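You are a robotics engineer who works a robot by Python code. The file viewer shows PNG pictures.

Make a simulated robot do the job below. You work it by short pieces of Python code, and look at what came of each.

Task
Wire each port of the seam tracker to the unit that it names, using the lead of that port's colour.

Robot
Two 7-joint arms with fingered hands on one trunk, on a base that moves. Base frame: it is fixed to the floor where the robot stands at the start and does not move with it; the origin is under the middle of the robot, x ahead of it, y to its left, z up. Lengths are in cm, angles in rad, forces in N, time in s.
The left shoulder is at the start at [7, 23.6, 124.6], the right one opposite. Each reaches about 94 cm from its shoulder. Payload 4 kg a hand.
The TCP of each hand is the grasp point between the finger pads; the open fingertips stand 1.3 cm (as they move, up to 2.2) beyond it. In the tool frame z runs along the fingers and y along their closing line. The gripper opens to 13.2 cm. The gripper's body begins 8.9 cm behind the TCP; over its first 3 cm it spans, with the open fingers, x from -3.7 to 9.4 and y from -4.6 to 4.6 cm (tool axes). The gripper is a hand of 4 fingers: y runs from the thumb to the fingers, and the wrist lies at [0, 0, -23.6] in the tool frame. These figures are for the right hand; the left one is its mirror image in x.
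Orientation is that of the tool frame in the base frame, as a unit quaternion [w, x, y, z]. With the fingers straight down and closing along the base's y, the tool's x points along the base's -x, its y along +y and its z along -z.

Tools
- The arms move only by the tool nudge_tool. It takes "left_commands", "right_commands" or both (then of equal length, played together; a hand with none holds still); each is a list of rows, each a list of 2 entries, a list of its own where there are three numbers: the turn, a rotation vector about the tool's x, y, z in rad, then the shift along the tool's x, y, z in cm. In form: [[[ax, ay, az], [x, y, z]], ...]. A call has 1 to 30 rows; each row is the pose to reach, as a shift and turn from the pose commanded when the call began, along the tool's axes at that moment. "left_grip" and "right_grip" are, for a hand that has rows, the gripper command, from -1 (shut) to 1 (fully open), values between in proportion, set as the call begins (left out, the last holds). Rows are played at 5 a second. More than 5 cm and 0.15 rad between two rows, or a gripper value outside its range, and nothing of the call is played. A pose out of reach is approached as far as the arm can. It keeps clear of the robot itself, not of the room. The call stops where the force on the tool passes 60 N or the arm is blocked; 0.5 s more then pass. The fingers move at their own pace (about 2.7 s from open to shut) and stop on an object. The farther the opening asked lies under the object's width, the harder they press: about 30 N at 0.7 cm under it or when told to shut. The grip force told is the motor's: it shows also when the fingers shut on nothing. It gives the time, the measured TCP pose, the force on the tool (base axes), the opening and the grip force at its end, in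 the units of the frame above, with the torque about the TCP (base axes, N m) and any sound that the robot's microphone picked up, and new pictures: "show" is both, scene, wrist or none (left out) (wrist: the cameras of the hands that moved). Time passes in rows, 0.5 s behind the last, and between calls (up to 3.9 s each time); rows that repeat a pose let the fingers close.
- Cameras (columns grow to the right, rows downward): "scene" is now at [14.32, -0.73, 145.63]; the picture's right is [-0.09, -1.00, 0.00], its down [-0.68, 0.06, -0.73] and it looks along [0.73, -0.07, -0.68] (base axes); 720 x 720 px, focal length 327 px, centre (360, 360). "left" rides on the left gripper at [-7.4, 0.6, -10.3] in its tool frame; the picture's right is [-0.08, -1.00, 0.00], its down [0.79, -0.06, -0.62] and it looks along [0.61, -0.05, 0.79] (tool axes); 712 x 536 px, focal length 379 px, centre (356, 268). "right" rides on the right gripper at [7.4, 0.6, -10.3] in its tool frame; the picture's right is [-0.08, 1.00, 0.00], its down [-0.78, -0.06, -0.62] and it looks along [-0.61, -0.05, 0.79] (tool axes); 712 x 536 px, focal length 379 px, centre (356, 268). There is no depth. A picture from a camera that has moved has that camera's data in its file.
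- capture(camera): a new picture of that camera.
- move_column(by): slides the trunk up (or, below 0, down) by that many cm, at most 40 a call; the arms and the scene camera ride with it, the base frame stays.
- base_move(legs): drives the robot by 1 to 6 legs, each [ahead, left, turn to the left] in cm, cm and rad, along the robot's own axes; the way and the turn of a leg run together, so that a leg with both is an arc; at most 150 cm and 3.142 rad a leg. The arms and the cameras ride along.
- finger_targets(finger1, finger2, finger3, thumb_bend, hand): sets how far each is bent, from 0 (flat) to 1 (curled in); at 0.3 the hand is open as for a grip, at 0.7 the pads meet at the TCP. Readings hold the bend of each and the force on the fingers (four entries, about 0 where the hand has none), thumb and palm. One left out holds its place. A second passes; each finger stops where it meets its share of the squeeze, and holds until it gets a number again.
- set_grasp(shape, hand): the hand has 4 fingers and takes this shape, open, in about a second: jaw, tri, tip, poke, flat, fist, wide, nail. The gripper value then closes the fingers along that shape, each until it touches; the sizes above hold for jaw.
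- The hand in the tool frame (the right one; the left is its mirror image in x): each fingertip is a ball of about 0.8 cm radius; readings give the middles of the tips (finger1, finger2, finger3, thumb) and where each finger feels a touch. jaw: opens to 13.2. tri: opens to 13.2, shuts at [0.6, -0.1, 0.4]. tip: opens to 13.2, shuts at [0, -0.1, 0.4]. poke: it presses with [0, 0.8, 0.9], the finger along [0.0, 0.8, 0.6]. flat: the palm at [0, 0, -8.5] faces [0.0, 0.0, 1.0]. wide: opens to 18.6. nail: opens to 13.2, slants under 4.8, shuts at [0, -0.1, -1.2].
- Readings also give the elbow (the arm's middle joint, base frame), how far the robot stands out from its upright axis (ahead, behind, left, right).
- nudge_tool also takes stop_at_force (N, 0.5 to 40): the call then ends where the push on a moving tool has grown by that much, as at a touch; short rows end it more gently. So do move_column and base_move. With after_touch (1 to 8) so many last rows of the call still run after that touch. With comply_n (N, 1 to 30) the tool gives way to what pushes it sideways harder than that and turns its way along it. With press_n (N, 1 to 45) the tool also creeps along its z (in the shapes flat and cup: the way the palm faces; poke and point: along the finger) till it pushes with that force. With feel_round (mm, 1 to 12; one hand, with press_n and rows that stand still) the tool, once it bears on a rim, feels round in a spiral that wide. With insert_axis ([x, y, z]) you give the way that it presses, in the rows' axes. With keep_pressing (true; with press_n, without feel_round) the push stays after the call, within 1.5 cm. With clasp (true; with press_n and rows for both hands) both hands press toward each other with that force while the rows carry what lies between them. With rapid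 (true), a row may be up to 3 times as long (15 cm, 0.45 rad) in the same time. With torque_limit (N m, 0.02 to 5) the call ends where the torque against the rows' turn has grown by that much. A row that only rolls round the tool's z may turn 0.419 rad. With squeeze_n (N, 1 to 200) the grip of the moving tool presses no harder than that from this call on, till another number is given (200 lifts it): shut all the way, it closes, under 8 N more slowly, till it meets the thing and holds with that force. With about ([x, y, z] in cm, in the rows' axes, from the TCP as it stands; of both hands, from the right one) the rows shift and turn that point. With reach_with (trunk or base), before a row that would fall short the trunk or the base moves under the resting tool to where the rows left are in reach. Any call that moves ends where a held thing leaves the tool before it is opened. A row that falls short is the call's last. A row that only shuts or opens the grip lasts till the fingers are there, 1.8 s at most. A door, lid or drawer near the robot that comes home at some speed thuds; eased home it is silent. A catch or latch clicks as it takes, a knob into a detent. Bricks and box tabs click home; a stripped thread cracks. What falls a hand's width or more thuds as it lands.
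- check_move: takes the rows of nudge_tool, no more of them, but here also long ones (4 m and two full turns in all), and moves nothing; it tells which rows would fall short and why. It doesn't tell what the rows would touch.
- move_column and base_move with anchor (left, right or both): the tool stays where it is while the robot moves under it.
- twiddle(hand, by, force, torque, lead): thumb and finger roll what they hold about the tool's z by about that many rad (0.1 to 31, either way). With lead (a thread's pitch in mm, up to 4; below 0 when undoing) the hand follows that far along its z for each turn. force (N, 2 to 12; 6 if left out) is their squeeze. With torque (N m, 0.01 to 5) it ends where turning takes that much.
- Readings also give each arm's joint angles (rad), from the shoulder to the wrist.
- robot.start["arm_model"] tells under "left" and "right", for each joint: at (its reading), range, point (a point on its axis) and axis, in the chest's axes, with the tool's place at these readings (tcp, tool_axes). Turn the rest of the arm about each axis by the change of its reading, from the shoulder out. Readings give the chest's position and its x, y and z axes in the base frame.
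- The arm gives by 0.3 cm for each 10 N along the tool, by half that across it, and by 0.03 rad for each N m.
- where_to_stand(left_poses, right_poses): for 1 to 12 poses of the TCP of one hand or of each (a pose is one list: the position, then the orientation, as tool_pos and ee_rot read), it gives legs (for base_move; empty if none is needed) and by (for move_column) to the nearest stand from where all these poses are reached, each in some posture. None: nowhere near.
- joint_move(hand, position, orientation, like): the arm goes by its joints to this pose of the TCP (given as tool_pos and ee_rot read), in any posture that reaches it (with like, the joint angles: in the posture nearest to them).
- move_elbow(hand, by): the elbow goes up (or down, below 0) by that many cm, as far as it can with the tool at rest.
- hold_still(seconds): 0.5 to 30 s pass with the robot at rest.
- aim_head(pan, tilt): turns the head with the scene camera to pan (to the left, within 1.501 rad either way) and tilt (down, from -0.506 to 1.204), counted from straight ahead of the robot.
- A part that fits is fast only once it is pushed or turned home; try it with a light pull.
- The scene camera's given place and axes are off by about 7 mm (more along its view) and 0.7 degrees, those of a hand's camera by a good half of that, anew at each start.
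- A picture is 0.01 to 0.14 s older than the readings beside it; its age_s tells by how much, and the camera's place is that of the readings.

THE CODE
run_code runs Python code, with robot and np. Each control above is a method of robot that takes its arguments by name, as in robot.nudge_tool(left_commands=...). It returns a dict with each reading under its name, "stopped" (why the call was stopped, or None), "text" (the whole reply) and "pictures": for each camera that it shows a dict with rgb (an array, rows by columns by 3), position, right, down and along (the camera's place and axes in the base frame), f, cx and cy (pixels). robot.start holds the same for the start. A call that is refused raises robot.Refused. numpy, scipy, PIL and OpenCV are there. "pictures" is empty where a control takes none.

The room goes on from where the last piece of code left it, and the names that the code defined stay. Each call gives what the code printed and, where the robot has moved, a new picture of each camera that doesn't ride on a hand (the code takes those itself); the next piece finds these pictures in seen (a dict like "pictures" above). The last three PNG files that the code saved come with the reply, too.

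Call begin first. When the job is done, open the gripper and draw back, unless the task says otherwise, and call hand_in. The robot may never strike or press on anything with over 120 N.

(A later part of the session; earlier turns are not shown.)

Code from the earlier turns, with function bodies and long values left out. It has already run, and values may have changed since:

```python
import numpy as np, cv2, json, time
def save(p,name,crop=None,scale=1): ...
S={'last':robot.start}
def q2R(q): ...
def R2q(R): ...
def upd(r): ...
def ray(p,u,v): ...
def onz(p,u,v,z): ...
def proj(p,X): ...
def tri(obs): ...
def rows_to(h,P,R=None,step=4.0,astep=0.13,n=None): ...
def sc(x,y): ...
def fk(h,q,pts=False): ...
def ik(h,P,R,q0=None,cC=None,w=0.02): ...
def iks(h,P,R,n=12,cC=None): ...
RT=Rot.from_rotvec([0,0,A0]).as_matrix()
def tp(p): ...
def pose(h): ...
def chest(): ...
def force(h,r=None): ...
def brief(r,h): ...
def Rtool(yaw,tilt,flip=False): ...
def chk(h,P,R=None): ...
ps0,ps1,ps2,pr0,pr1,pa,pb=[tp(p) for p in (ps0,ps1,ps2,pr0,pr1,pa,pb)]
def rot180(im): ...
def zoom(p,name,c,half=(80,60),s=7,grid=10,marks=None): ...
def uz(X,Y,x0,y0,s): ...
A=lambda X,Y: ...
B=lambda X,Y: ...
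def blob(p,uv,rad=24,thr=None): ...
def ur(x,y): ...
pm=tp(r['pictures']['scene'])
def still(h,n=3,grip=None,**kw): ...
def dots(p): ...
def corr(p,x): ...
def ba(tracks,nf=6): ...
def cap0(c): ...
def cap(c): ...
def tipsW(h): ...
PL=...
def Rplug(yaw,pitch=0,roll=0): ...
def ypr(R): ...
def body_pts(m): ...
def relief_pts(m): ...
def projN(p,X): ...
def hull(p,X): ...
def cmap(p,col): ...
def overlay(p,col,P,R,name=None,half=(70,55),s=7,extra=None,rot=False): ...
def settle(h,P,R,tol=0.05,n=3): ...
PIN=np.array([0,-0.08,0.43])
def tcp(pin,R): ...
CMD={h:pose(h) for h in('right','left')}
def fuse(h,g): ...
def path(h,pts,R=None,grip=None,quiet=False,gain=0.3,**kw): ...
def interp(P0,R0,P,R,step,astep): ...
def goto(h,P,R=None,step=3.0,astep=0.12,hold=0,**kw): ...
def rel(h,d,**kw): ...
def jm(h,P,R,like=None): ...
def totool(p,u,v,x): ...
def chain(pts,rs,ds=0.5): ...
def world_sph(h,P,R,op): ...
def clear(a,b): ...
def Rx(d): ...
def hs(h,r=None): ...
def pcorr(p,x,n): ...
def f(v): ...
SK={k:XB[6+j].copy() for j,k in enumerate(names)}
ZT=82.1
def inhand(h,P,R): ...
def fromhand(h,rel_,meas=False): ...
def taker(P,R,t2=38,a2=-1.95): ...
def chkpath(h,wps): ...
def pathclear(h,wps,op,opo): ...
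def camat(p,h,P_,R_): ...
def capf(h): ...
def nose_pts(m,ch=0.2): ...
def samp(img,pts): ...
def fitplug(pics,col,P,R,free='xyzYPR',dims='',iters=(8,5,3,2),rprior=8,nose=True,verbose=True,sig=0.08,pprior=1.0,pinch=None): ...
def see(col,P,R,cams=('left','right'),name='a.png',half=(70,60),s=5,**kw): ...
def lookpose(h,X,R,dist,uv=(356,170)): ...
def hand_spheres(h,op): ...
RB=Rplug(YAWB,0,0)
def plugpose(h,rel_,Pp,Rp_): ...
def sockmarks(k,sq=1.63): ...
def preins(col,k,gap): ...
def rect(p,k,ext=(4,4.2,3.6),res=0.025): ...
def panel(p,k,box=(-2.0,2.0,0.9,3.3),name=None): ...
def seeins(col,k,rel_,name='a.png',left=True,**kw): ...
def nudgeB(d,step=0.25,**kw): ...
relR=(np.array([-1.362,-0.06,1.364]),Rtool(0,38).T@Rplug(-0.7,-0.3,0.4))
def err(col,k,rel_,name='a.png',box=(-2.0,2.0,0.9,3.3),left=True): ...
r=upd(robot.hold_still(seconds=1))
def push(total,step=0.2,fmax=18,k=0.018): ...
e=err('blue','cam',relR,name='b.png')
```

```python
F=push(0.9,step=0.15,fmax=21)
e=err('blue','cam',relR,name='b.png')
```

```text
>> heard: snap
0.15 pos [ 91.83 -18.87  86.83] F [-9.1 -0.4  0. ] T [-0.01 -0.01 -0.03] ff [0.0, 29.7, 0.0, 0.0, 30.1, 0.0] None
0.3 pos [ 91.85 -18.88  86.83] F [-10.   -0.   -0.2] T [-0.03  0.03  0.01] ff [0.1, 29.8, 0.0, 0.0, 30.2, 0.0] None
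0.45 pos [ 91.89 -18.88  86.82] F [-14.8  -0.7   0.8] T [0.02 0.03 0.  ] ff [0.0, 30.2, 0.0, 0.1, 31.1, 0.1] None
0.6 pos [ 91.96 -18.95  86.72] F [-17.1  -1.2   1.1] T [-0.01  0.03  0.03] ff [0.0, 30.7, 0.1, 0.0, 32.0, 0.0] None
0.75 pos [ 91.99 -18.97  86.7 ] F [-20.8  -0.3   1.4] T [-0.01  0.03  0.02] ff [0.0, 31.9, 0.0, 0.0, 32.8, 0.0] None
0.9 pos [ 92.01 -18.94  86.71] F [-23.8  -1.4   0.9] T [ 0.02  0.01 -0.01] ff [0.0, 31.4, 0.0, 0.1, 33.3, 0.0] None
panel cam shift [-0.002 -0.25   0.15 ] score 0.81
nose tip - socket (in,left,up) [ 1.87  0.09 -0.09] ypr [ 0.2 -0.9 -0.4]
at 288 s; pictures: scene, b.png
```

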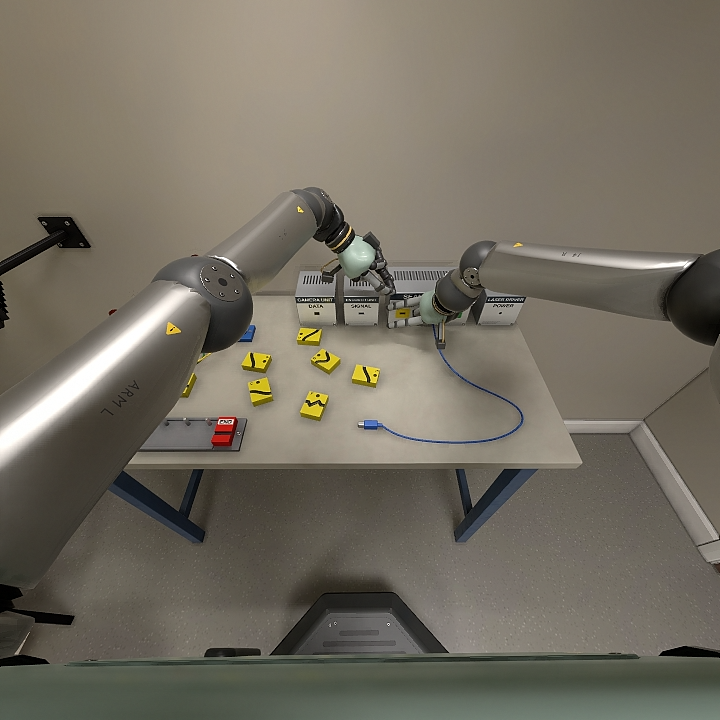

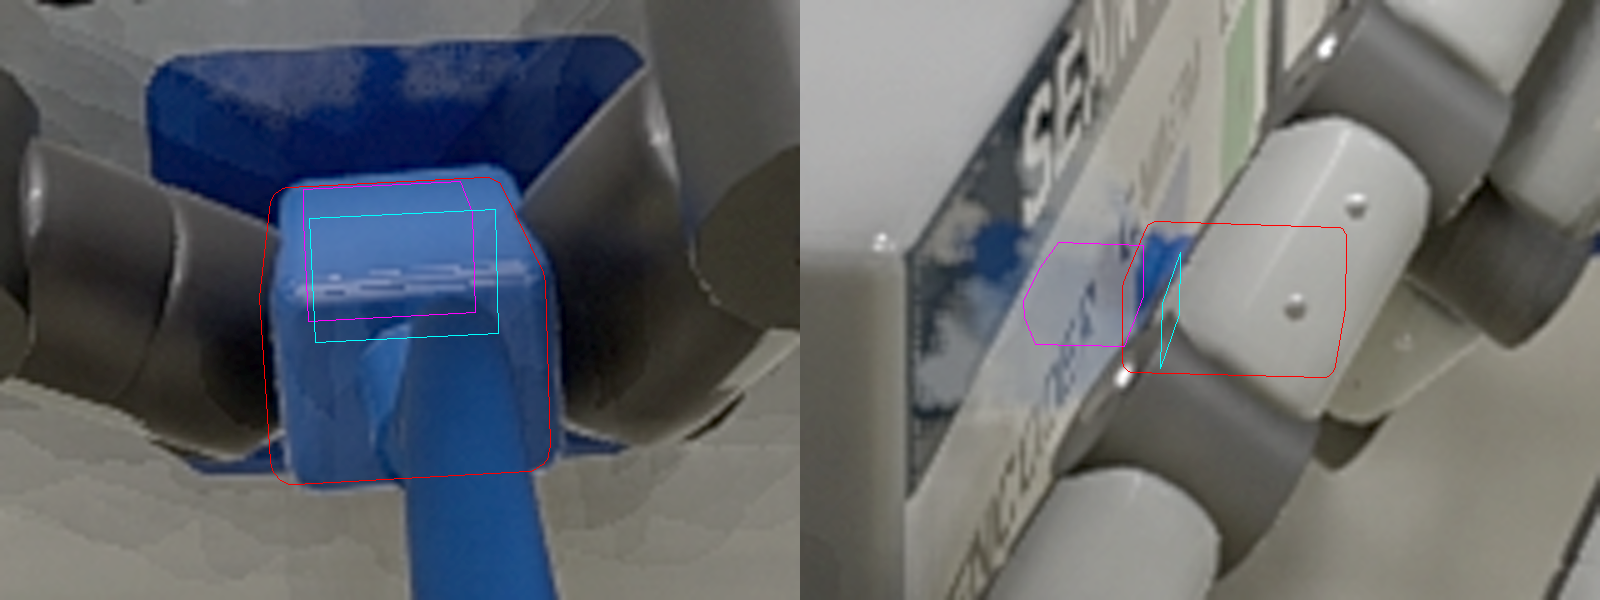

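```python
def meanF(r): return RB.T@RT.T@np.array(r.get('right_mean force',r['right_force']))
def shiftB(d,hold=3):
    p,R=pose('right'); v=(R.T@RB@np.array(d,float)).tolist()
    r=upd(robot.nudge_tool(right_commands=[[[0,0,0],v]]*(hold+1))); CMD['right']=pose('right')
    for l in r['text'].split('\n'):
        if 'heard' in l: print('  >>',l)
    F=meanF(r); print('pos',pose('right')[0].round(2),'F',F.round(1),r['stopped']); return F
def tug(F,target=3.0):
    for i in range(12):
        if F[0]>target-0.7: break
        F=shiftB([-min(0.3,max(0.06,(target-F[0])*0.028)),np.clip(F[1]*0.015,-.05,.05),np.clip(F[2]*0.015,-.05,.05)])
    return shiftB([F[0]*0.03,0,0])
F=tug(F)
```

```text
pos [ 91.99 -18.95  86.71] F [-18.3  -0.5   0.3] None
pos [ 91.95 -18.95  86.72] F [-11.5   0.3   0.1] None
pos [ 91.92 -18.96  86.74] F [-6.3  1.3 -1.8] None
pos [ 91.85 -18.83  86.85] F [-2.2  0.2 -1.7] None
pos [ 91.81 -18.83  86.87] F [ 2.3  0.1 -2.5] None
pos [ 91.82 -18.84  86.85] F [ 2.2  1.  -0.6] None
at 293 s; pictures: scene
```

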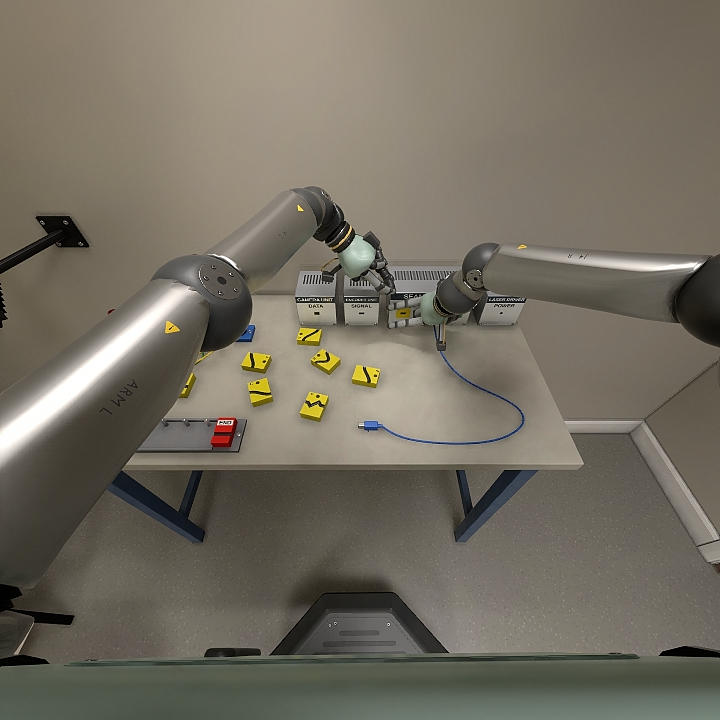

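```python
F=shiftB([0.25,0,0])
r=upd(robot.finger_targets(hand='right',finger2=0.58,thumb_bend=0.58)); hs('right'); brief(r,'right')
CMD['right']=pose('right')
rel('right',[-1.5,0,4],step=0.7,stop_at_force=5)
rel('right',[-4,-2,4],step=1.5)
pL=capf('left'); c=proj(pL,SK['cam']); save(rot180(zoom(pL,None,c,(90,70),5,grid=0)),'a.png')
save(rot180(capf('right')['rgb']),'b.png',scale=1.4)
```

```text
pos [ 91.84 -18.83  86.86] F [-2.2  0.6 -1.6] None
right fingers open 12.26 gf 0.0 bend [0.0, 0.57, 0.0, 0.56] ff [0.0, 0.0, 0.0, 0.0, 0.1, 0.0] tips [[2.28, 10.3, -1.28], [-0.01, 3.0, 0.52], [-2.27, 10.53, -1.34], [-0.06, -3.17, 0.36]]
t=295.2 right pos=[ 92.03 -18.98  86.92] F=[ 0.3 -0.9  0.3] T=[ 0.02  0.   -0.01] open=12.26 gf=0.0 q=[ 1.6   0.5  -1.96  1.34 -0.76 -0.39  0.78] stop=None
t=297.3 right pos=[ 90.46 -18.97  90.88] F=[-0.2 -0.1 -0.5] T=[-0.02 -0.03  0.02] open=12.25 gf=0.1 q=[ 1.67  0.55 -1.94  1.45 -0.85 -0.4   0.84] stop=None
t=298.6 right pos=[ 86.55 -21.08  94.89] F=[ 0.6 -0.9 -0.5] T=[0.01 0.02 0.01] open=12.25 gf=0.0 q=[ 1.75  0.68 -1.9   1.66 -0.96 -0.43  0.9 ] stop=None
zoom None x0,y0,s 344 61 5
at 299 s; pictures: scene, a.png, b.png
```

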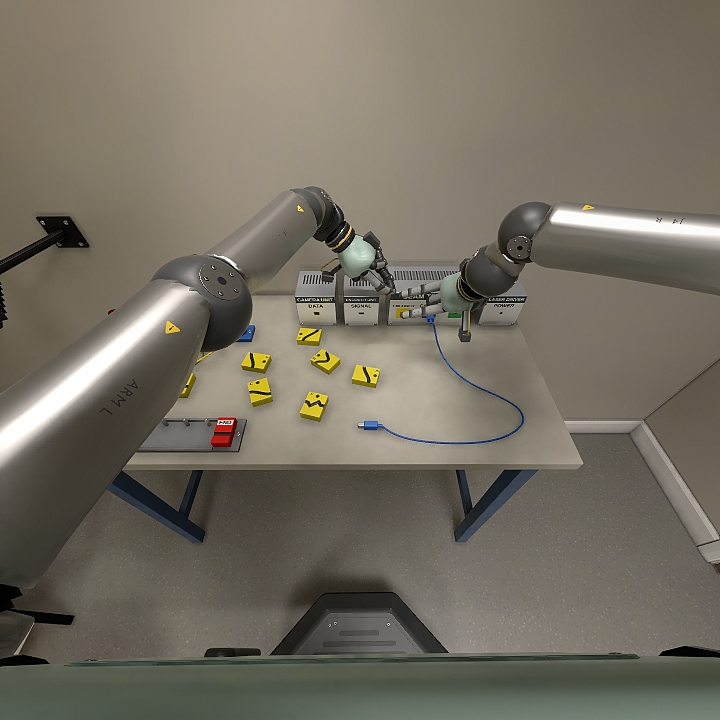

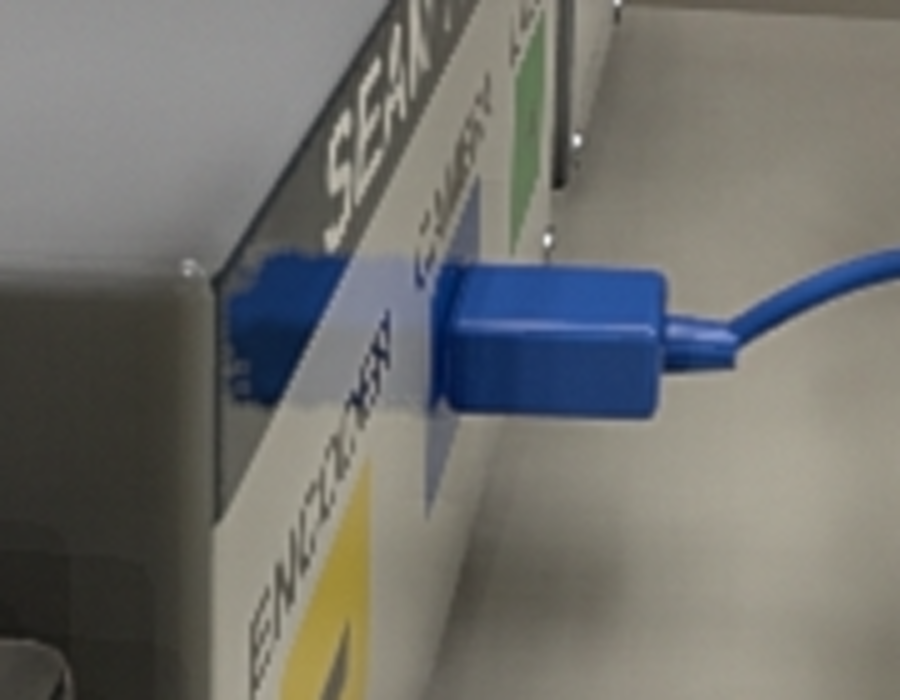

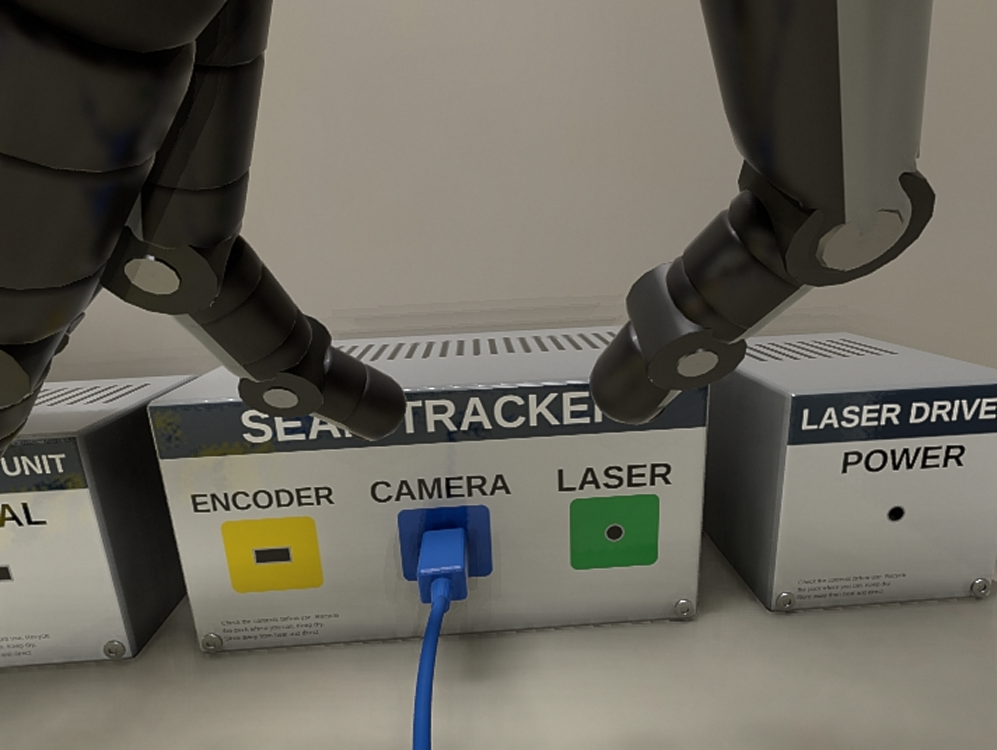

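```python
goto('right',[70,-30,105],Rtool(20,25))
r=upd(robot.set_grasp(shape='tip',hand='right')); still('right',8,-0.55)
goto('left',[78,2,103],Rtool(90,-30))
r=upd(robot.set_grasp(shape='tip',hand='left')); still('left',8,-0.58); hs('left'); hs('right')
R1=Rtool(90,-20)
goto('left',[63.3,0.5,91],R1,hold=1)
p1=capf('left')
Pf,Rf,_=fitplug([p1],'blue',[63.35,-1.5,82.93],Rplug(90,0,-90),free='xyY',sig=0.01)
overlay(p1,'blue',Pf,Rf,'a.png',half=(90,70),s=5)
```

```text
t=300.7 right pos=[ 70.   -30.07 105.02] F=[0.6 0.  0.1] T=[0.02 0.03 0.  ] open=12.26 gf=0.0 q=[ 2.09  1.15 -1.83  2.06 -1.29  0.04  0.58] stop=None
t=307.2 left pos=[ 77.89   1.95 102.88] F=[-0.6 -0.5 -0.1] T=[ 0.01  0.04 -0.01] open=0.0 gf=0.1 q=[ 1.92  0.43 -1.95  1.4  -0.88  0.61 -0.38] stop=None
left tip open 2.8 gf 0.1 bend [0.0, 0.62, 0.01, 0.61] ff [0.1, 0.0, 0.1, 0.1, 0.0, 0.0] tips [[-2.27, 10.27, -1.38], [0.0, 2.12, 0.5], [2.3, 10.29, -1.32], [0.02, -2.34, 0.26]]
right tip open 2.95 gf 0.1 bend [0.01, 0.61, 0.01, 0.61] ff [0.0, 0.0, 0.0, 0.0, 0.0, 0.0] tips [[2.29, 10.29, -1.2], [-0.01, 2.28, 0.49], [-2.27, 10.3, -1.17], [-0.06, -2.49, 0.43]]
t=314.1 left pos=[63.4   0.45 91.08] F=[-0.4  0.5  0.4] T=[-0.03 -0.01  0.01] open=2.8 gf=0.0 q=[ 1.84  0.47 -1.99  1.92 -0.86  0.16 -0.09] stop=None
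blue P [63.344 -1.438 82.93 ] ypr [ 88.5  -0.  -90. ] sd [0.01 0.02 0.36] n 122 med 0.19 T [[-0.0, 0.0, -0.0]] {}
at 314 s; pictures: scene, a.png
```

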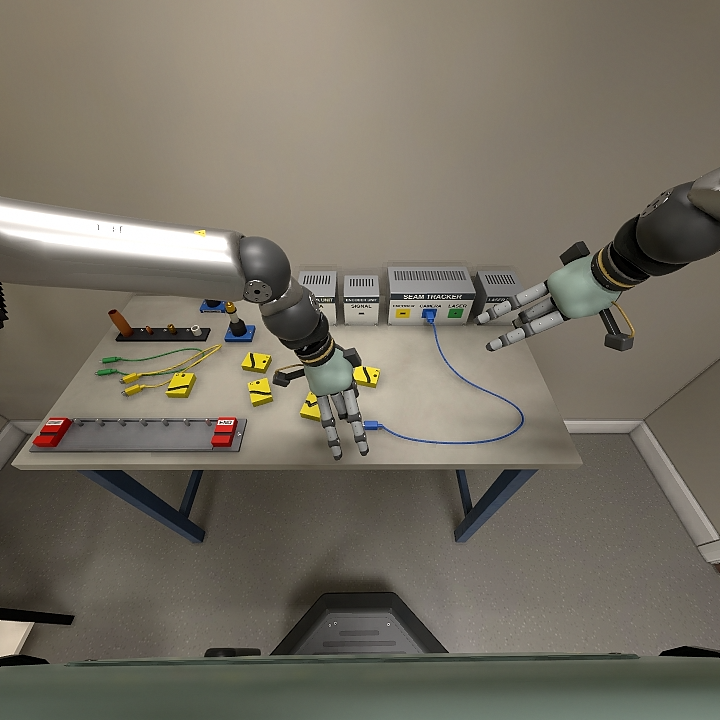

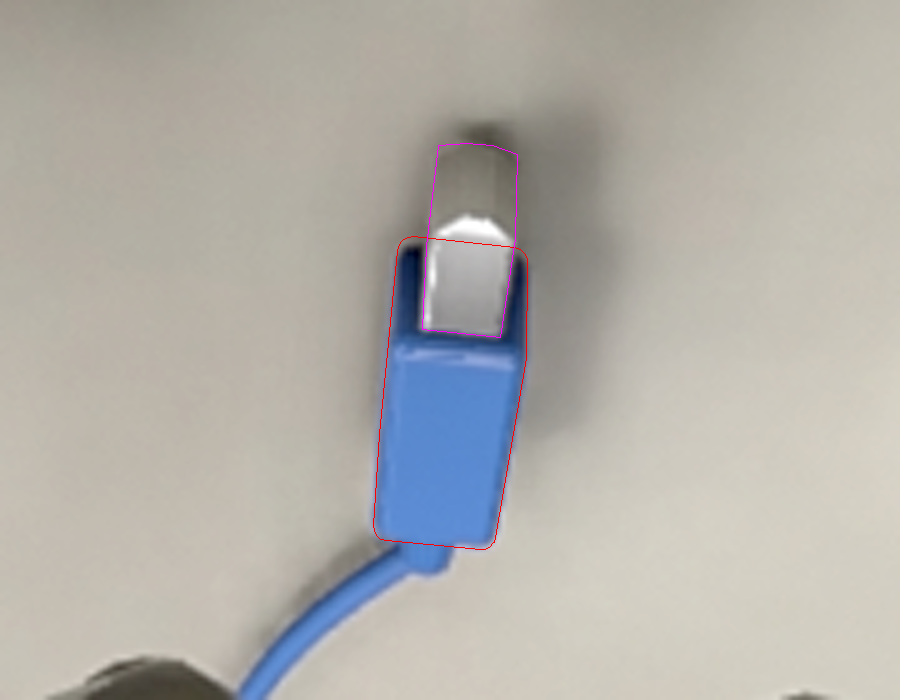

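```python
def pickedge(col,Pf,Rf,t1=-20,a1=-0.75,zc=1.08,sq=15,flip=False):
    yaw=ypr(Rf)[0]; R1=Rtool(yaw,t1,flip); G=Pf+Rf@[a1,0,0]; G[2]=ZT+zc
    goto('left',tcp(G,R1)-2.5*R1[:,2],R1,step=1.5,hold=1)
    p=capf('left'); Pf,Rf,_=fitplug([p],col,Pf,Rf,free='xyY',sig=0.01); a=overlay(p,col,Pf,Rf,half=(90,70),s=4)
    G=Pf+Rf@[a1,0,0]; G[2]=ZT+zc
    r=goto('left',tcp(G,R1),R1,step=0.4,stop_at_force=4)
    rel_=inhand('left',Pf,Rf)
    r=still('left',10,-1,squeeze_n=sq); hs('left'); brief(r,'left')
    p=capf('left'); b=overlay(p,col,Pf,Rf,half=(90,70),s=4); save(np.hstack([a,b]),'a.png')
    return rel_
relL=pickedge('blue',Pf,Rf)
if S['last']['left_opening']>0.8:
    rel('left',[0,0,4],step=0.8)
    R1=Rtool(90,-20)
    goto('left',[75,-5,102],R1,step=1.5,hold=2); hs('left')
```

```text
t=315.9 left pos=[63.22 -1.1  85.95] F=[ 0.3 -0.5  0.5] T=[-0.   -0.03 -0.02] open=2.8 gf=0.0 q=[ 1.73  0.4  -2.04  1.84 -0.79  0.09 -0.16] stop=None
blue P [63.346 -1.302 82.93 ] ypr [ 88.5  -0.  -90. ] sd [0.01 0.02 0.25] n 152 med 0.3 T [[0.0, 0.0, -0.0]] {}
t=317.7 left pos=[63.33 -1.92 83.73] F=[ 0.5 -0.   0.1] T=[-0.02 -0.02 -0.01] open=2.8 gf=0.1 q=[ 1.68  0.37 -2.05  1.8  -0.77  0.06 -0.18] stop=None
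left tip open 1.03 gf 15.4 bend [0.19, 0.68, 0.24, 0.66] ff [0.2, 13.4, 0.1, 0.0, 13.3, 0.0] tips [[-2.31, 8.34, 0.2], [0.07, 1.12, 0.53], [2.25, 8.07, 0.27], [-0.02, -1.5, 0.24]]
t=320.5 left pos=[63.3  -1.91 83.74] F=[-0.6 -0.6  0.1] T=[0.01 0.01 0.01] open=1.03 gf=15.4 q=[ 1.68  0.37 -2.05  1.8  -0.77  0.06 -0.18] stop=None
t=322.0 left pos=[63.22 -1.97 87.51] F=[-0.4  1.2  0. ] T=[ 0.02  0.02 -0.04] open=1.03 gf=15.2 q=[ 1.75  0.39 -2.    1.85 -0.82  0.11 -0.13] stop=None
t=325.3 left pos=[ 75.    -5.16 102.08] F=[-0.2  0.2  0. ] T=[-0.02  0.01 -0.02] open=1.03 gf=14.8 q=[ 1.96  0.2  -1.94  1.37 -0.98  0.54 -0.24] stop=None
left tip open 1.03 gf 14.8 bend [0.19, 0.69, 0.24, 0.66] ff [0.0, 13.2, 0.0, 0.0, 13.2, 0.1] tips [[-2.31, 8.34, 0.2], [0.07, 1.12, 0.53], [2.25, 8.07, 0.27], [-0.02, -1.5, 0.24]]
at 325 s; pictures: scene, a.png
```

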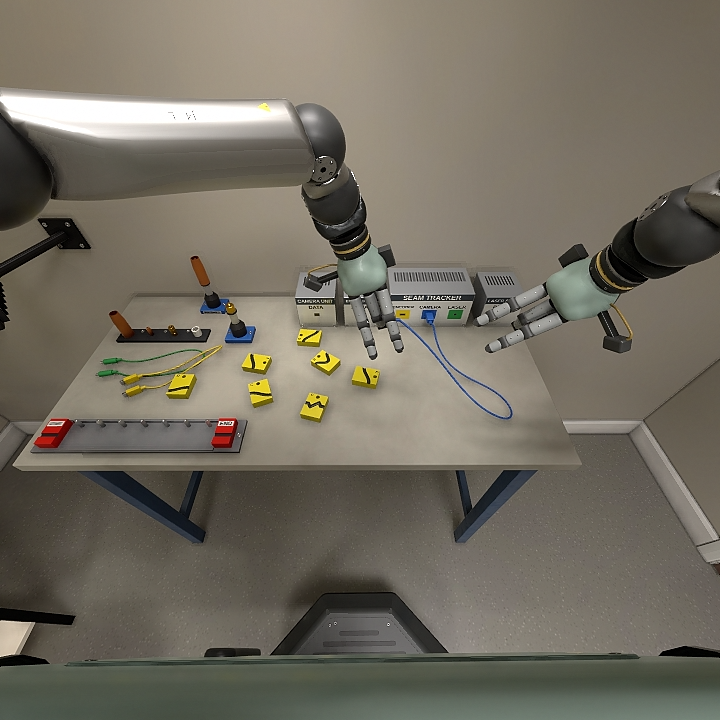

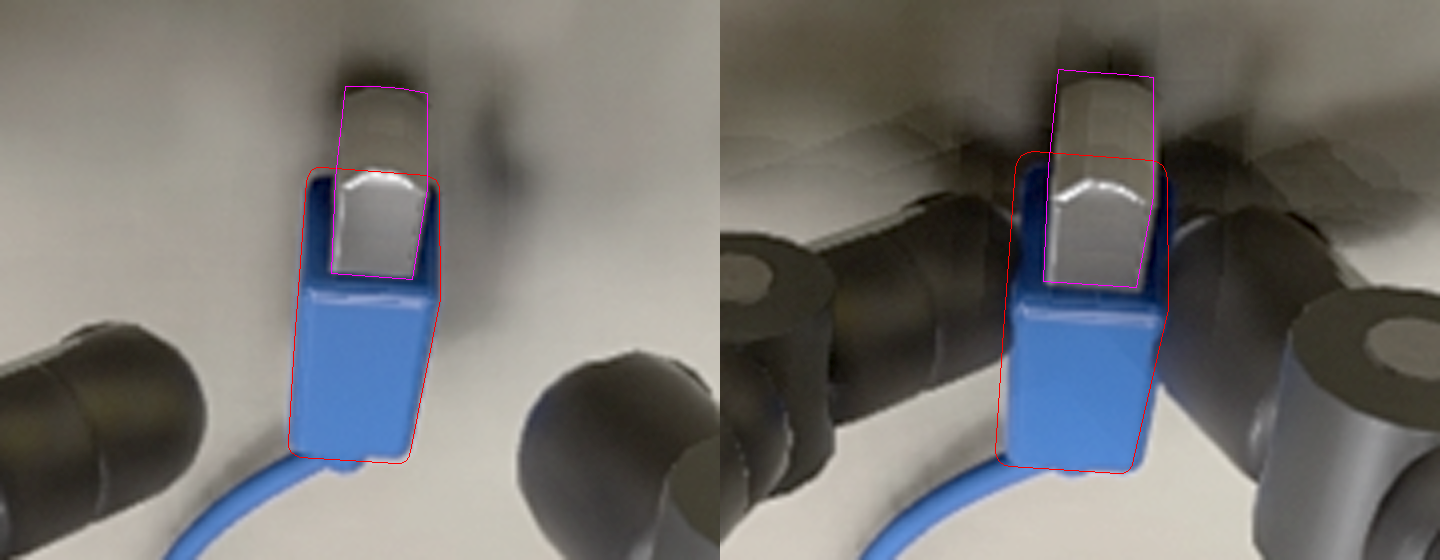

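```python
def towait(col,relL,a2=-1.9,t2=38,pre=None):
    P,R=fromhand('left',relL); P2,R2=taker(P,R,t2,a2); W=P2-9*R2[:,2]
    wps=(pre if pre is not None else [(W+[-3.8,-17.7,6.7],Rtool(60,20))])+[(W+[-3.8,-9.7,6.7],Rplug(90,0,-40)@Rtool(0,38)),(W,R2)]
    out=pathclear('right',wps,3.0,1.1); chkpath('right',wps)
    assert min(o[0] for o in out)>1.5
    for P_,R_ in wps:
        r=goto('right',P_,R_)
        assert not r['stopped']
    P,R,_=see(col,P,R,pprior=0.3,rprior=5)
    P2,R2=taker(P,R,t2,a2)
    goto('right',P2-3.5*R2[:,2],R2,step=1,stop_at_force=4)
    P,R,_=see(col,P,R,pprior=0.3,rprior=5)
    return P,R
P,R=towait('blue',relL)
```

```text
clearance, lowest z [(11.78, 103.1), (13.34, 100.1), (2.97, 90.1)]
10 every row is in reach
t=327.6 right pos=[ 63.69 -30.   108.06] F=[-0.3  0.4 -0.3] T=[ 0.01  0.   -0.01] open=2.95 gf=0.0 q=[ 2.29  1.19 -1.97  2.03 -1.34  0.42 -0.15] stop=None
t=330.0 right pos=[ 63.77 -21.87 107.97] F=[0.2 0.4 0. ] T=[-0.    0.01 -0.03] open=2.95 gf=0.0 q=[ 2.12  1.56 -1.96  2.37 -0.75  0.13 -0.9 ] stop=None
t=332.0 right pos=[ 67.72 -12.11 101.21] F=[-0.7  0.4 -0.3] T=[-0.    0.02  0.  ] open=2.95 gf=0.1 q=[ 1.22  1.16 -2.14  2.28  0.84 -0.21 -2.24] stop=None
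blue P [ 75.145  -4.479 101.408] ypr [ 91.1   0.4 -95.3] sd [0.06 0.09 0.06 0.27 0.66 0.67] n 217 med 0.42 T [[-0.0, -0.02, -0.08], [0.01, 0.02, 0.08]] {}
t=335.5 right pos=[ 72.19  -8.71 101.1 ] F=[ 0.4  0.4 -0.7] T=[ 0.02 -0.05  0.  ] open=2.95 gf=0.2 q=[ 1.19  1.   -2.07  2.1   0.87 -0.19 -2.22] stop=None
blue P [ 75.162  -4.397 101.449] ypr [ 91.2   2.8 -95.2] sd [0.06 0.08 0.06 0.25 0.57 0.66] n 220 med 0.48 T [[-0.03, -0.02, -0.05], [0.03, 0.03, 0.06]] {}
at 335 s; pictures: scene, a.png
```

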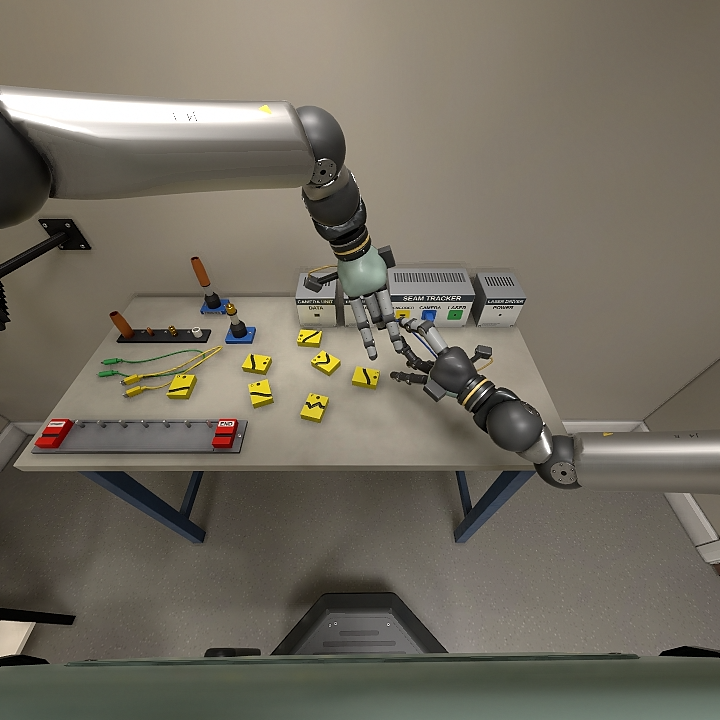

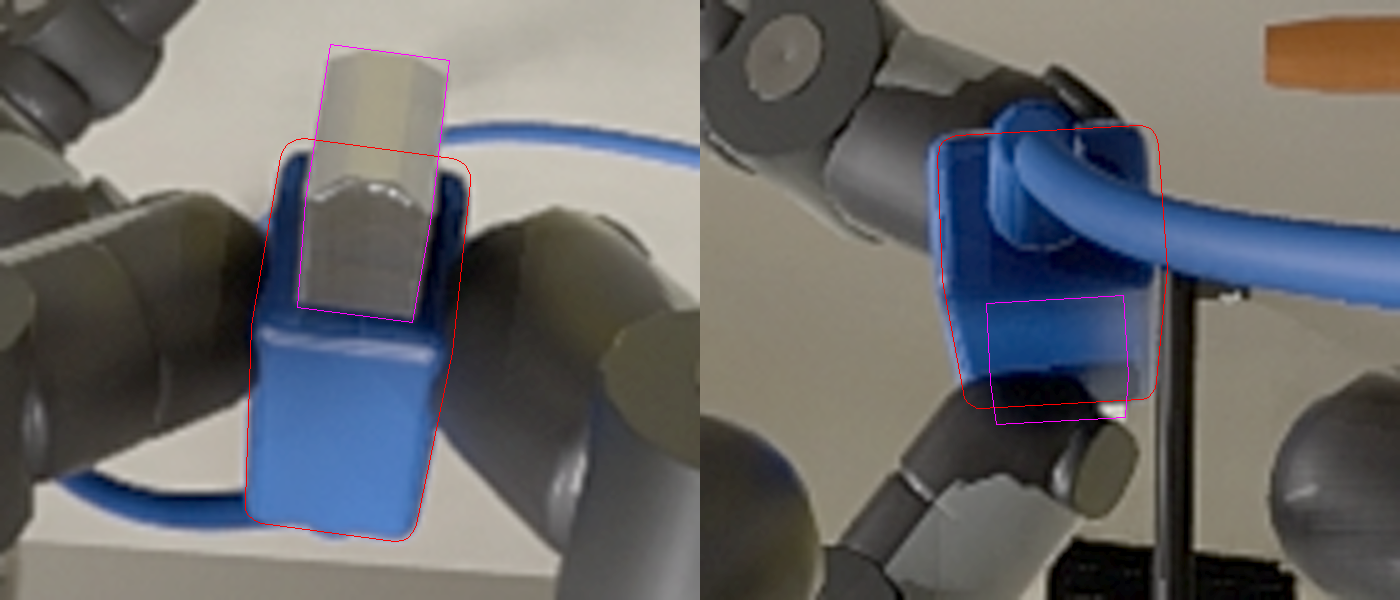

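```python
def take(col,P,R,a2=-1.9,t2=38,wmin=1.2,sq=30):
    P2,R2=taker(P,R,t2,a2)
    out=pathclear('right',[(P2-2.5*R2[:,2],R2),(P2,R2)],3.0,1.0); assert min(o[0] for o in out)>0.1
    goto('right',P2-2.5*R2[:,2],R2,step=1)
    r=goto('right',P2,R2,step=0.4,stop_at_force=3); assert not r['stopped']
    P,R,ps=see(col,P,R,half=(90,70),s=4,free='xyzYR',pprior=0.3,rprior=3)
    Pr=P+S['T'][1]; q=R.T@(CMD['right'][0]+CMD['right'][1]@PIN-Pr); print('pinch in plug frame',q)
    return P,R,q
def swap(col,P,R,q,wmin=1.2,sq=30,lo=-0.58):
    goto('right',CMD['right'][0]-R@[0,q[1],q[2]],quiet=True,gain=0)
    rel_=inhand('right',P+S['T'][1],R)
    r=still('right',10,-1,squeeze_n=sq); hs('right'); brief(r,'right'); brief(r,'left')
    assert r['right_opening']>wmin and r['right_finger forces'][1]>3
    r=still('left',6,lo); hs('left'); hs('right')
    goto('left',CMD['left'][0]-3*CMD['left'][1][:,2],step=0.6,stop_at_force=4)
    P,R,ps=see(col,P,R,half=(90,70),s=4,name='b.png',pprior=0.3,rprior=3); hs('right')
    return rel_
e_=ypr(R); R=Rplug(e_[0],1.0,e_[2])
P,R,q=take('blue',P,R)
if np.abs(q[1:]).max()<0.3: relR=swap('blue',P,R,q)
```

```text
clearance, lowest z [(1.31, 89.8), (0.64, 90.0)]
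t=336.2 right pos=[ 72.94  -8.04 101.03] F=[-0.2 -0.6 -0.8] T=[0.05 0.03 0.  ] open=2.95 gf=0.0 q=[ 1.22  0.96 -2.08  2.08  0.88 -0.2  -2.19] stop=None
t=338.2 right pos=[ 74.94  -6.45 101.25] F=[ 0.3  0.3 -0.2] T=[-0.04 -0.02 -0.02] open=2.95 gf=0.1 q=[ 1.23  0.91 -2.05  2.02  0.86 -0.23 -2.16] stop=None
blue P [ 75.152  -4.244 101.484] ypr [ 91.    1.  -96.2] sd [0.06 0.08 0.06 0.3  0.66] n 202 med 0.39 T [[-0.02, -0.04, -0.02], [0.02, 0.05, 0.02]] {}
pinch in plug frame [-2.07   0.07  -0.009]
right tip open 1.3 gf 29.8 bend [0.23, 0.67, 0.23, 0.66] ff [0.0, 27.2, 0.1, 0.0, 27.4, 0.0] tips [[2.25, 8.15, 0.3], [0.0, 1.41, 0.47], [-2.35, 8.11, 0.31], [0.11, -1.36, 0.28]]
t=341.5 right pos=[ 74.79  -6.62 101.33] F=[ 2.7  0.8 -0.3] T=[0.   0.04 0.  ] open=1.3 gf=29.8 q=[ 1.23  0.91 -2.05  2.03  0.86 -0.24 -2.16] stop=None
t=341.5 left pos=[ 74.96  -5.15 102.08] F=[-1.4 -1.  -0.7] T=[ 0.03 -0.03 -0.04] open=1.02 gf=14.9 q=[ 1.97  0.2  -1.96  1.38 -0.96  0.54 -0.23] stop=None
left tip open 2.84 gf 0.0 bend [0.02, 0.62, 0.01, 0.62] ff [0.0, 0.0, 0.0, 0.0, 0.0, 0.1] tips [[-2.26, 10.07, -0.98], [-0.03, 2.25, 0.43], [2.32, 10.31, -1.31], [-0.02, -2.3, 0.28]]
right tip open 1.32 gf 30.1 bend [0.23, 0.67, 0.23, 0.66] ff [0.0, 28.5, 0.1, 0.0, 28.2, 0.0] tips [[2.25, 8.15, 0.3], [0.0, 1.41, 0.47], [-2.35, 8.11, 0.31], [0.11, -1.36, 0.28]]
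t=345.8 left pos=[ 75.06  -3.95 104.83] F=[ 0.4 -0.  -0.3] T=[-0.03  0.    0.02] open=2.84 gf=0.1 q=[ 2.01  0.22 -1.95  1.38 -1.    0.58 -0.25] stop=None
blue P [ 74.993  -4.596 101.448] ypr [ 91.4   4.7 -97.1] sd [0.06 0.09 0.07 0.3  0.89 0.65] n 184 med 0.34 T [[0.02, 0.02, -0.04], [-0.03, -0.04, 0.03]] {}
right tip open 1.32 gf 30.0 bend [0.23, 0.67, 0.23, 0.66] ff [0.0, 28.3, 0.0, 0.1, 28.3, 0.0] tips [[2.25, 8.15, 0.3], [0.0, 1.41, 0.47], [-2.35, 8.11, 0.31], [0.11, -1.36, 0.28]]
at 346 s; pictures: scene, a.png, b.png
```

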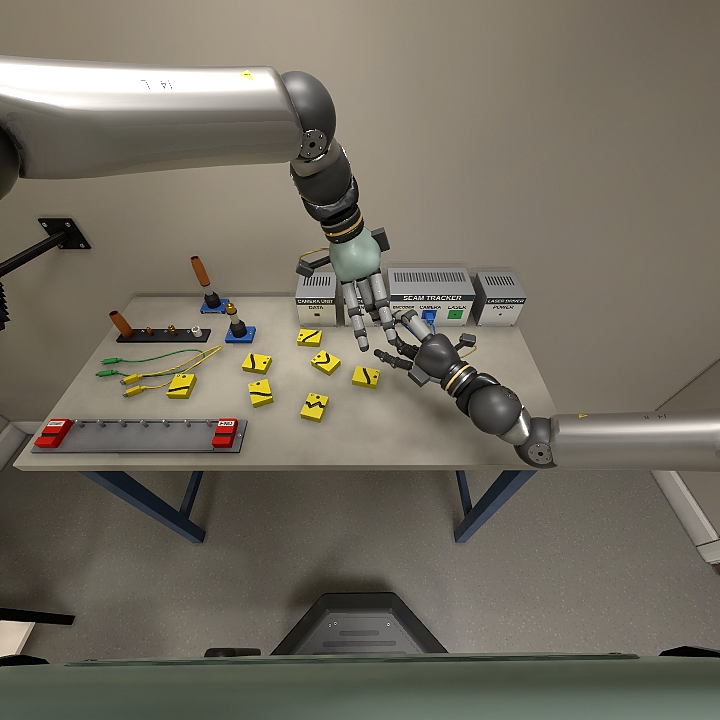

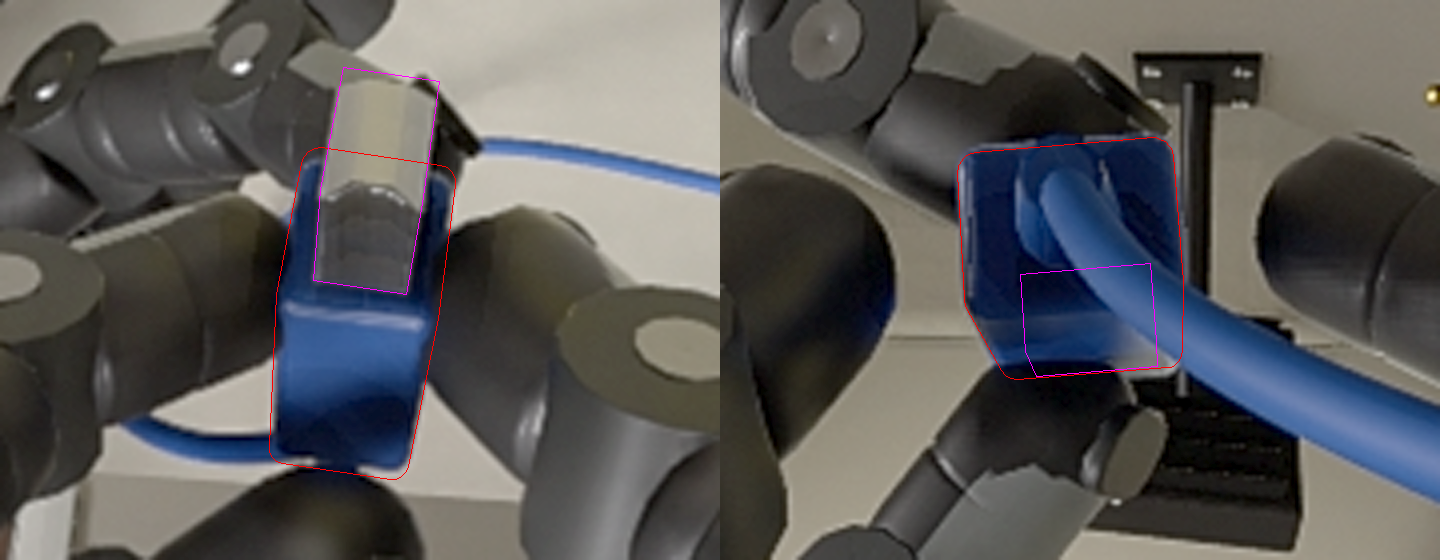

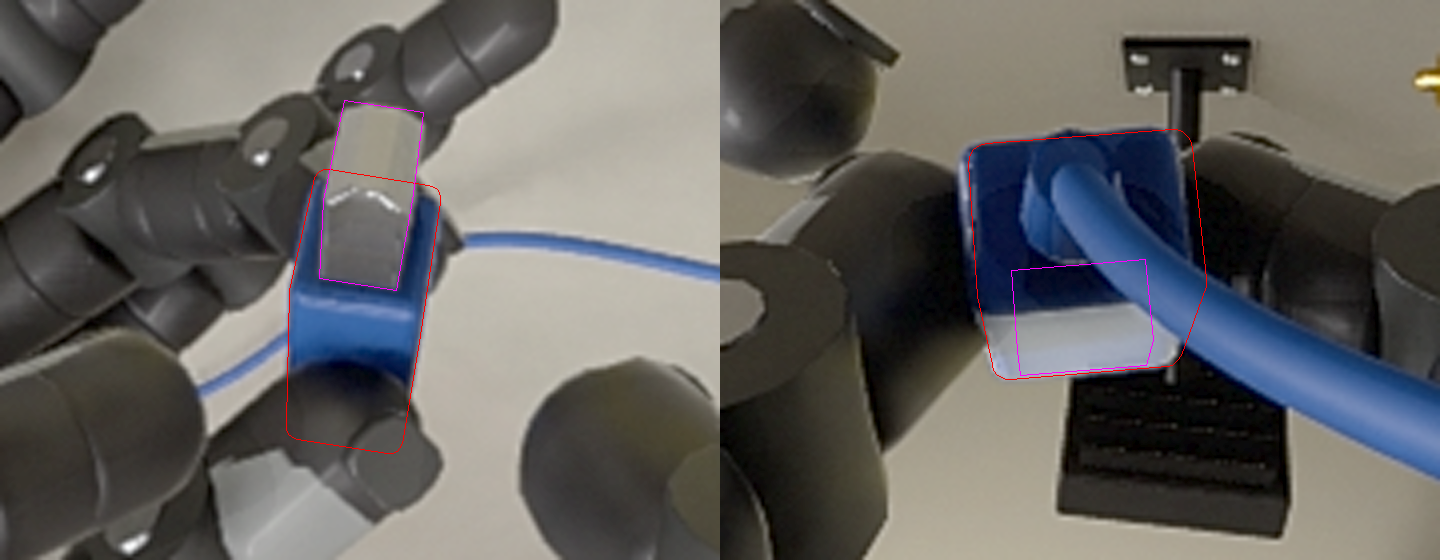

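```python
goto('left',[73,12,111],Rtool(90,-20),step=2)
r=upd(robot.set_grasp(shape='fist',hand='left'))
wps=[([74,-10,103],Rplug(90,0,-45)@Rtool(0,38)),([75,-10,103],Rtool(70,38)),([78,-7,101],Rtool(0,38))]
out=pathclear('right',wps,1.4,'fist'); chkpath('right',wps)
for P_,R_ in wps:
    r=goto('right',P_,R_,step=2,astep=0.09); assert not r['stopped']
def sideview(col,relR,Rl=Rtool(75,-40),d=24,dark=25):
    P,R=fromhand('right',relR); T=lookpose('left',P,Rl,d,(356,130))
    out=pathclear('left',[(T,Rl)],'fist',1.4); chkpath('left',[(T,Rl)]); assert out[0][0]>1.5
    goto('left',T,Rl,step=2,hold=1)
    ps=[capf('left'),capf('right')]; ps[1]['dark']=dark
    tips=np.array(S['last']['right_fingertips']); 
    P,R,_=fitplug(ps,col,P,R,rprior=4,pprior=0.3)
    save(np.hstack([overlay(p,col,P+t,R,half=(70,55),s=5) for p,t in zip(ps,S['T'])]),'a.png')
    rel_=inhand('right',P+S['T'][1],R); print(rel_[0],ypr(Rtool(0,38)@rel_[1])); return rel_,ps
relR,ps=sideview('blue',relR)
```

```text
t=348.1 left pos=[ 73.11  12.09 111.13] F=[ 0.3  1.  -0.1] T=[-0.01 -0.01  0.03] open=2.84 gf=0.0 q=[ 2.2   0.58 -2.02  1.58 -1.12  0.7  -0.45] stop=None
clearance, lowest z [(17.14, 90.4), (15.68, 95.0), (9.6, 98.4)]
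11 every row is in reach
t=352.1 right pos=[ 74.07  -9.94 103.07] F=[-0.5  0.  -0.6] T=[-0.    0.07  0.01] open=1.32 gf=29.4 q=[ 1.78  1.07 -1.92  2.14 -0.41 -0.19 -0.9 ] stop=None
t=354.9 right pos=[ 75.02 -10.03 103.  ] F=[ 0.2 -0.2 -0.3] T=[-0.    0.07  0.  ] open=1.34 gf=29.4 q=[ 1.87  0.84 -1.85  1.8  -0.8   0.31 -0.1 ] stop=None
t=359.0 right pos=[ 77.96  -7.01 101.  ] F=[ 0.4 -0.  -0.1] T=[-0.01  0.02 -0.04] open=1.34 gf=29.9 q=[ 1.89  0.39 -1.85  1.88 -1.26 -0.43  1.46] stop=None
clearance, lowest z [(3.12, 107.8)]
2 every row is in reach
t=362.3 left pos=[ 82.44   0.56 109.63] F=[-0.3  0.1 -0.7] T=[0.01 0.   0.  ] open=0.01 gf=0.0 q=[ 1.94  0.19 -2.11  0.86 -0.87  1.18 -0.74] stop=None
blue P [ 79.938  -7.043 100.812] ypr [-1.7  0.9 -1.5] sd [0.07 0.07 0.06 0.62 0.53 0.95] n 156 med 0.26 T [[-0.09, 0.03, -0.03], [0.06, -0.03, 0.05]] {}
[-1.493 -0.073  1.349] [-1.714  0.867 -1.529]
at 362 s; pictures: scene, a.png
```

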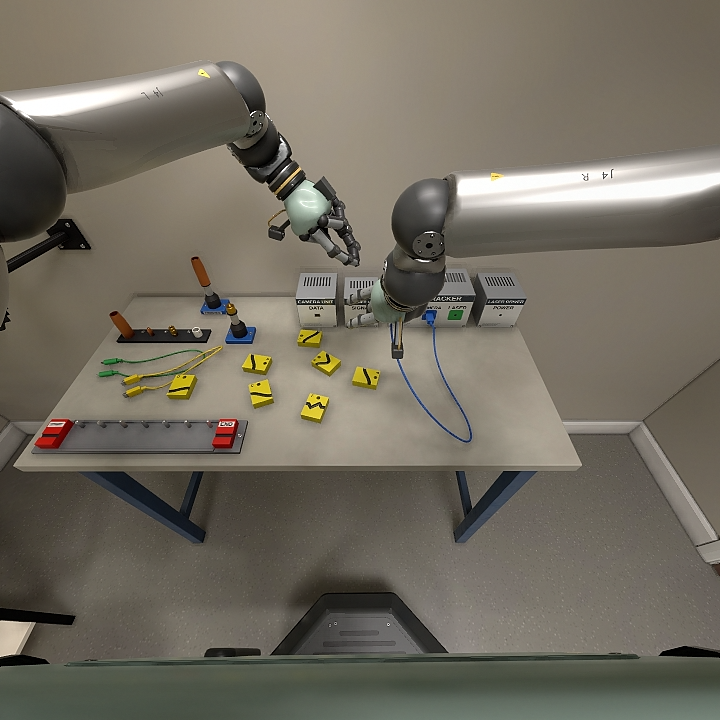

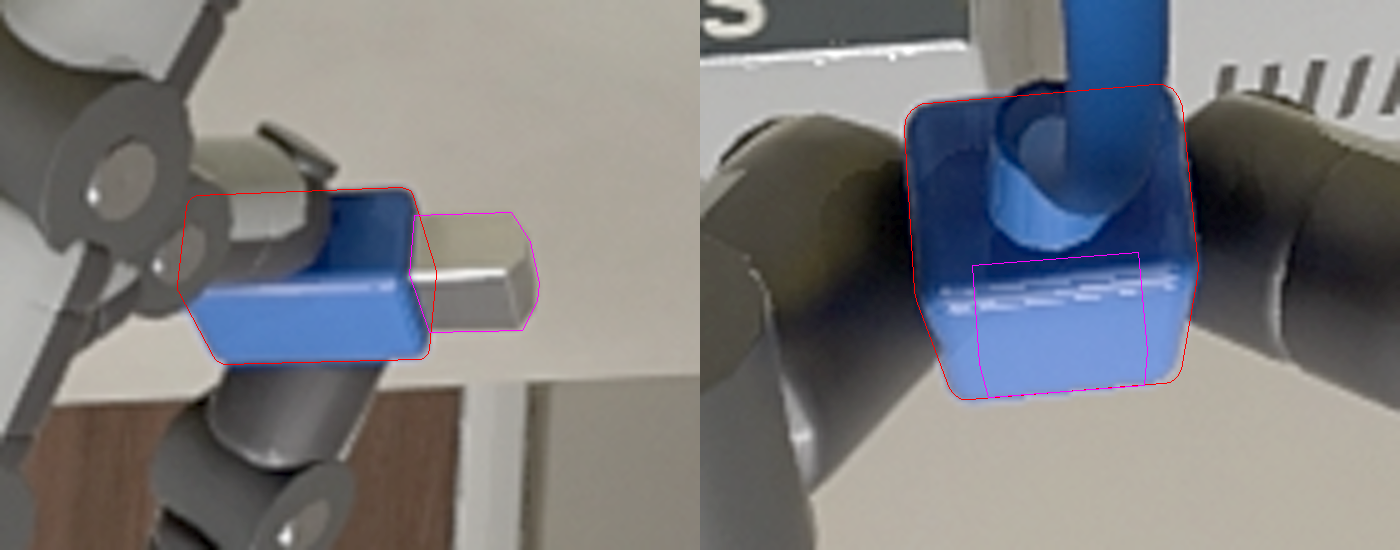

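```python
goto('left',[62,18,114],Rtool(90,-20),step=2.5)
r=upd(robot.aim_head(pan=1.35,tilt=1.0)); pq=tp(r['pictures']['scene']); save(pq,'a.png',scale=1.3)
print('side table legs',onz(pa,277,538,0),onz(pm,215,553,0),'table leg',onz(pa,370,567,0),'top corner',tri([(pa,265,441),(pm,182,458)]))
print(S['last']['stands out'],S['last']['robot x, y, heading'])
pl0=tp(robot.start['pictures']['scene'])
r=upd(robot.aim_head(pan=0,tilt=0.85))
```

```text
t=365.7 left pos=[ 61.89  18.09 113.97] F=[-0.2  0.2 -0.3] T=[-0.01  0.01  0.02] open=0.01 gf=0.0 q=[ 2.37  0.89 -1.95  1.99 -1.25  0.7  -0.37] stop=None
side table legs [35.953 97.775  0.   ] [34.925 98.363  0.   ] table leg [60.434 61.3    0.   ] top corner (array([38.17 , 92.439, 64.034]), [0.08521659096156982, 0.08521659096156806])
[66.2, 28.8, 56.6, 40.8] [14.43, -2.6, -0.179]
at 370 s; pictures: scene, a.png
```

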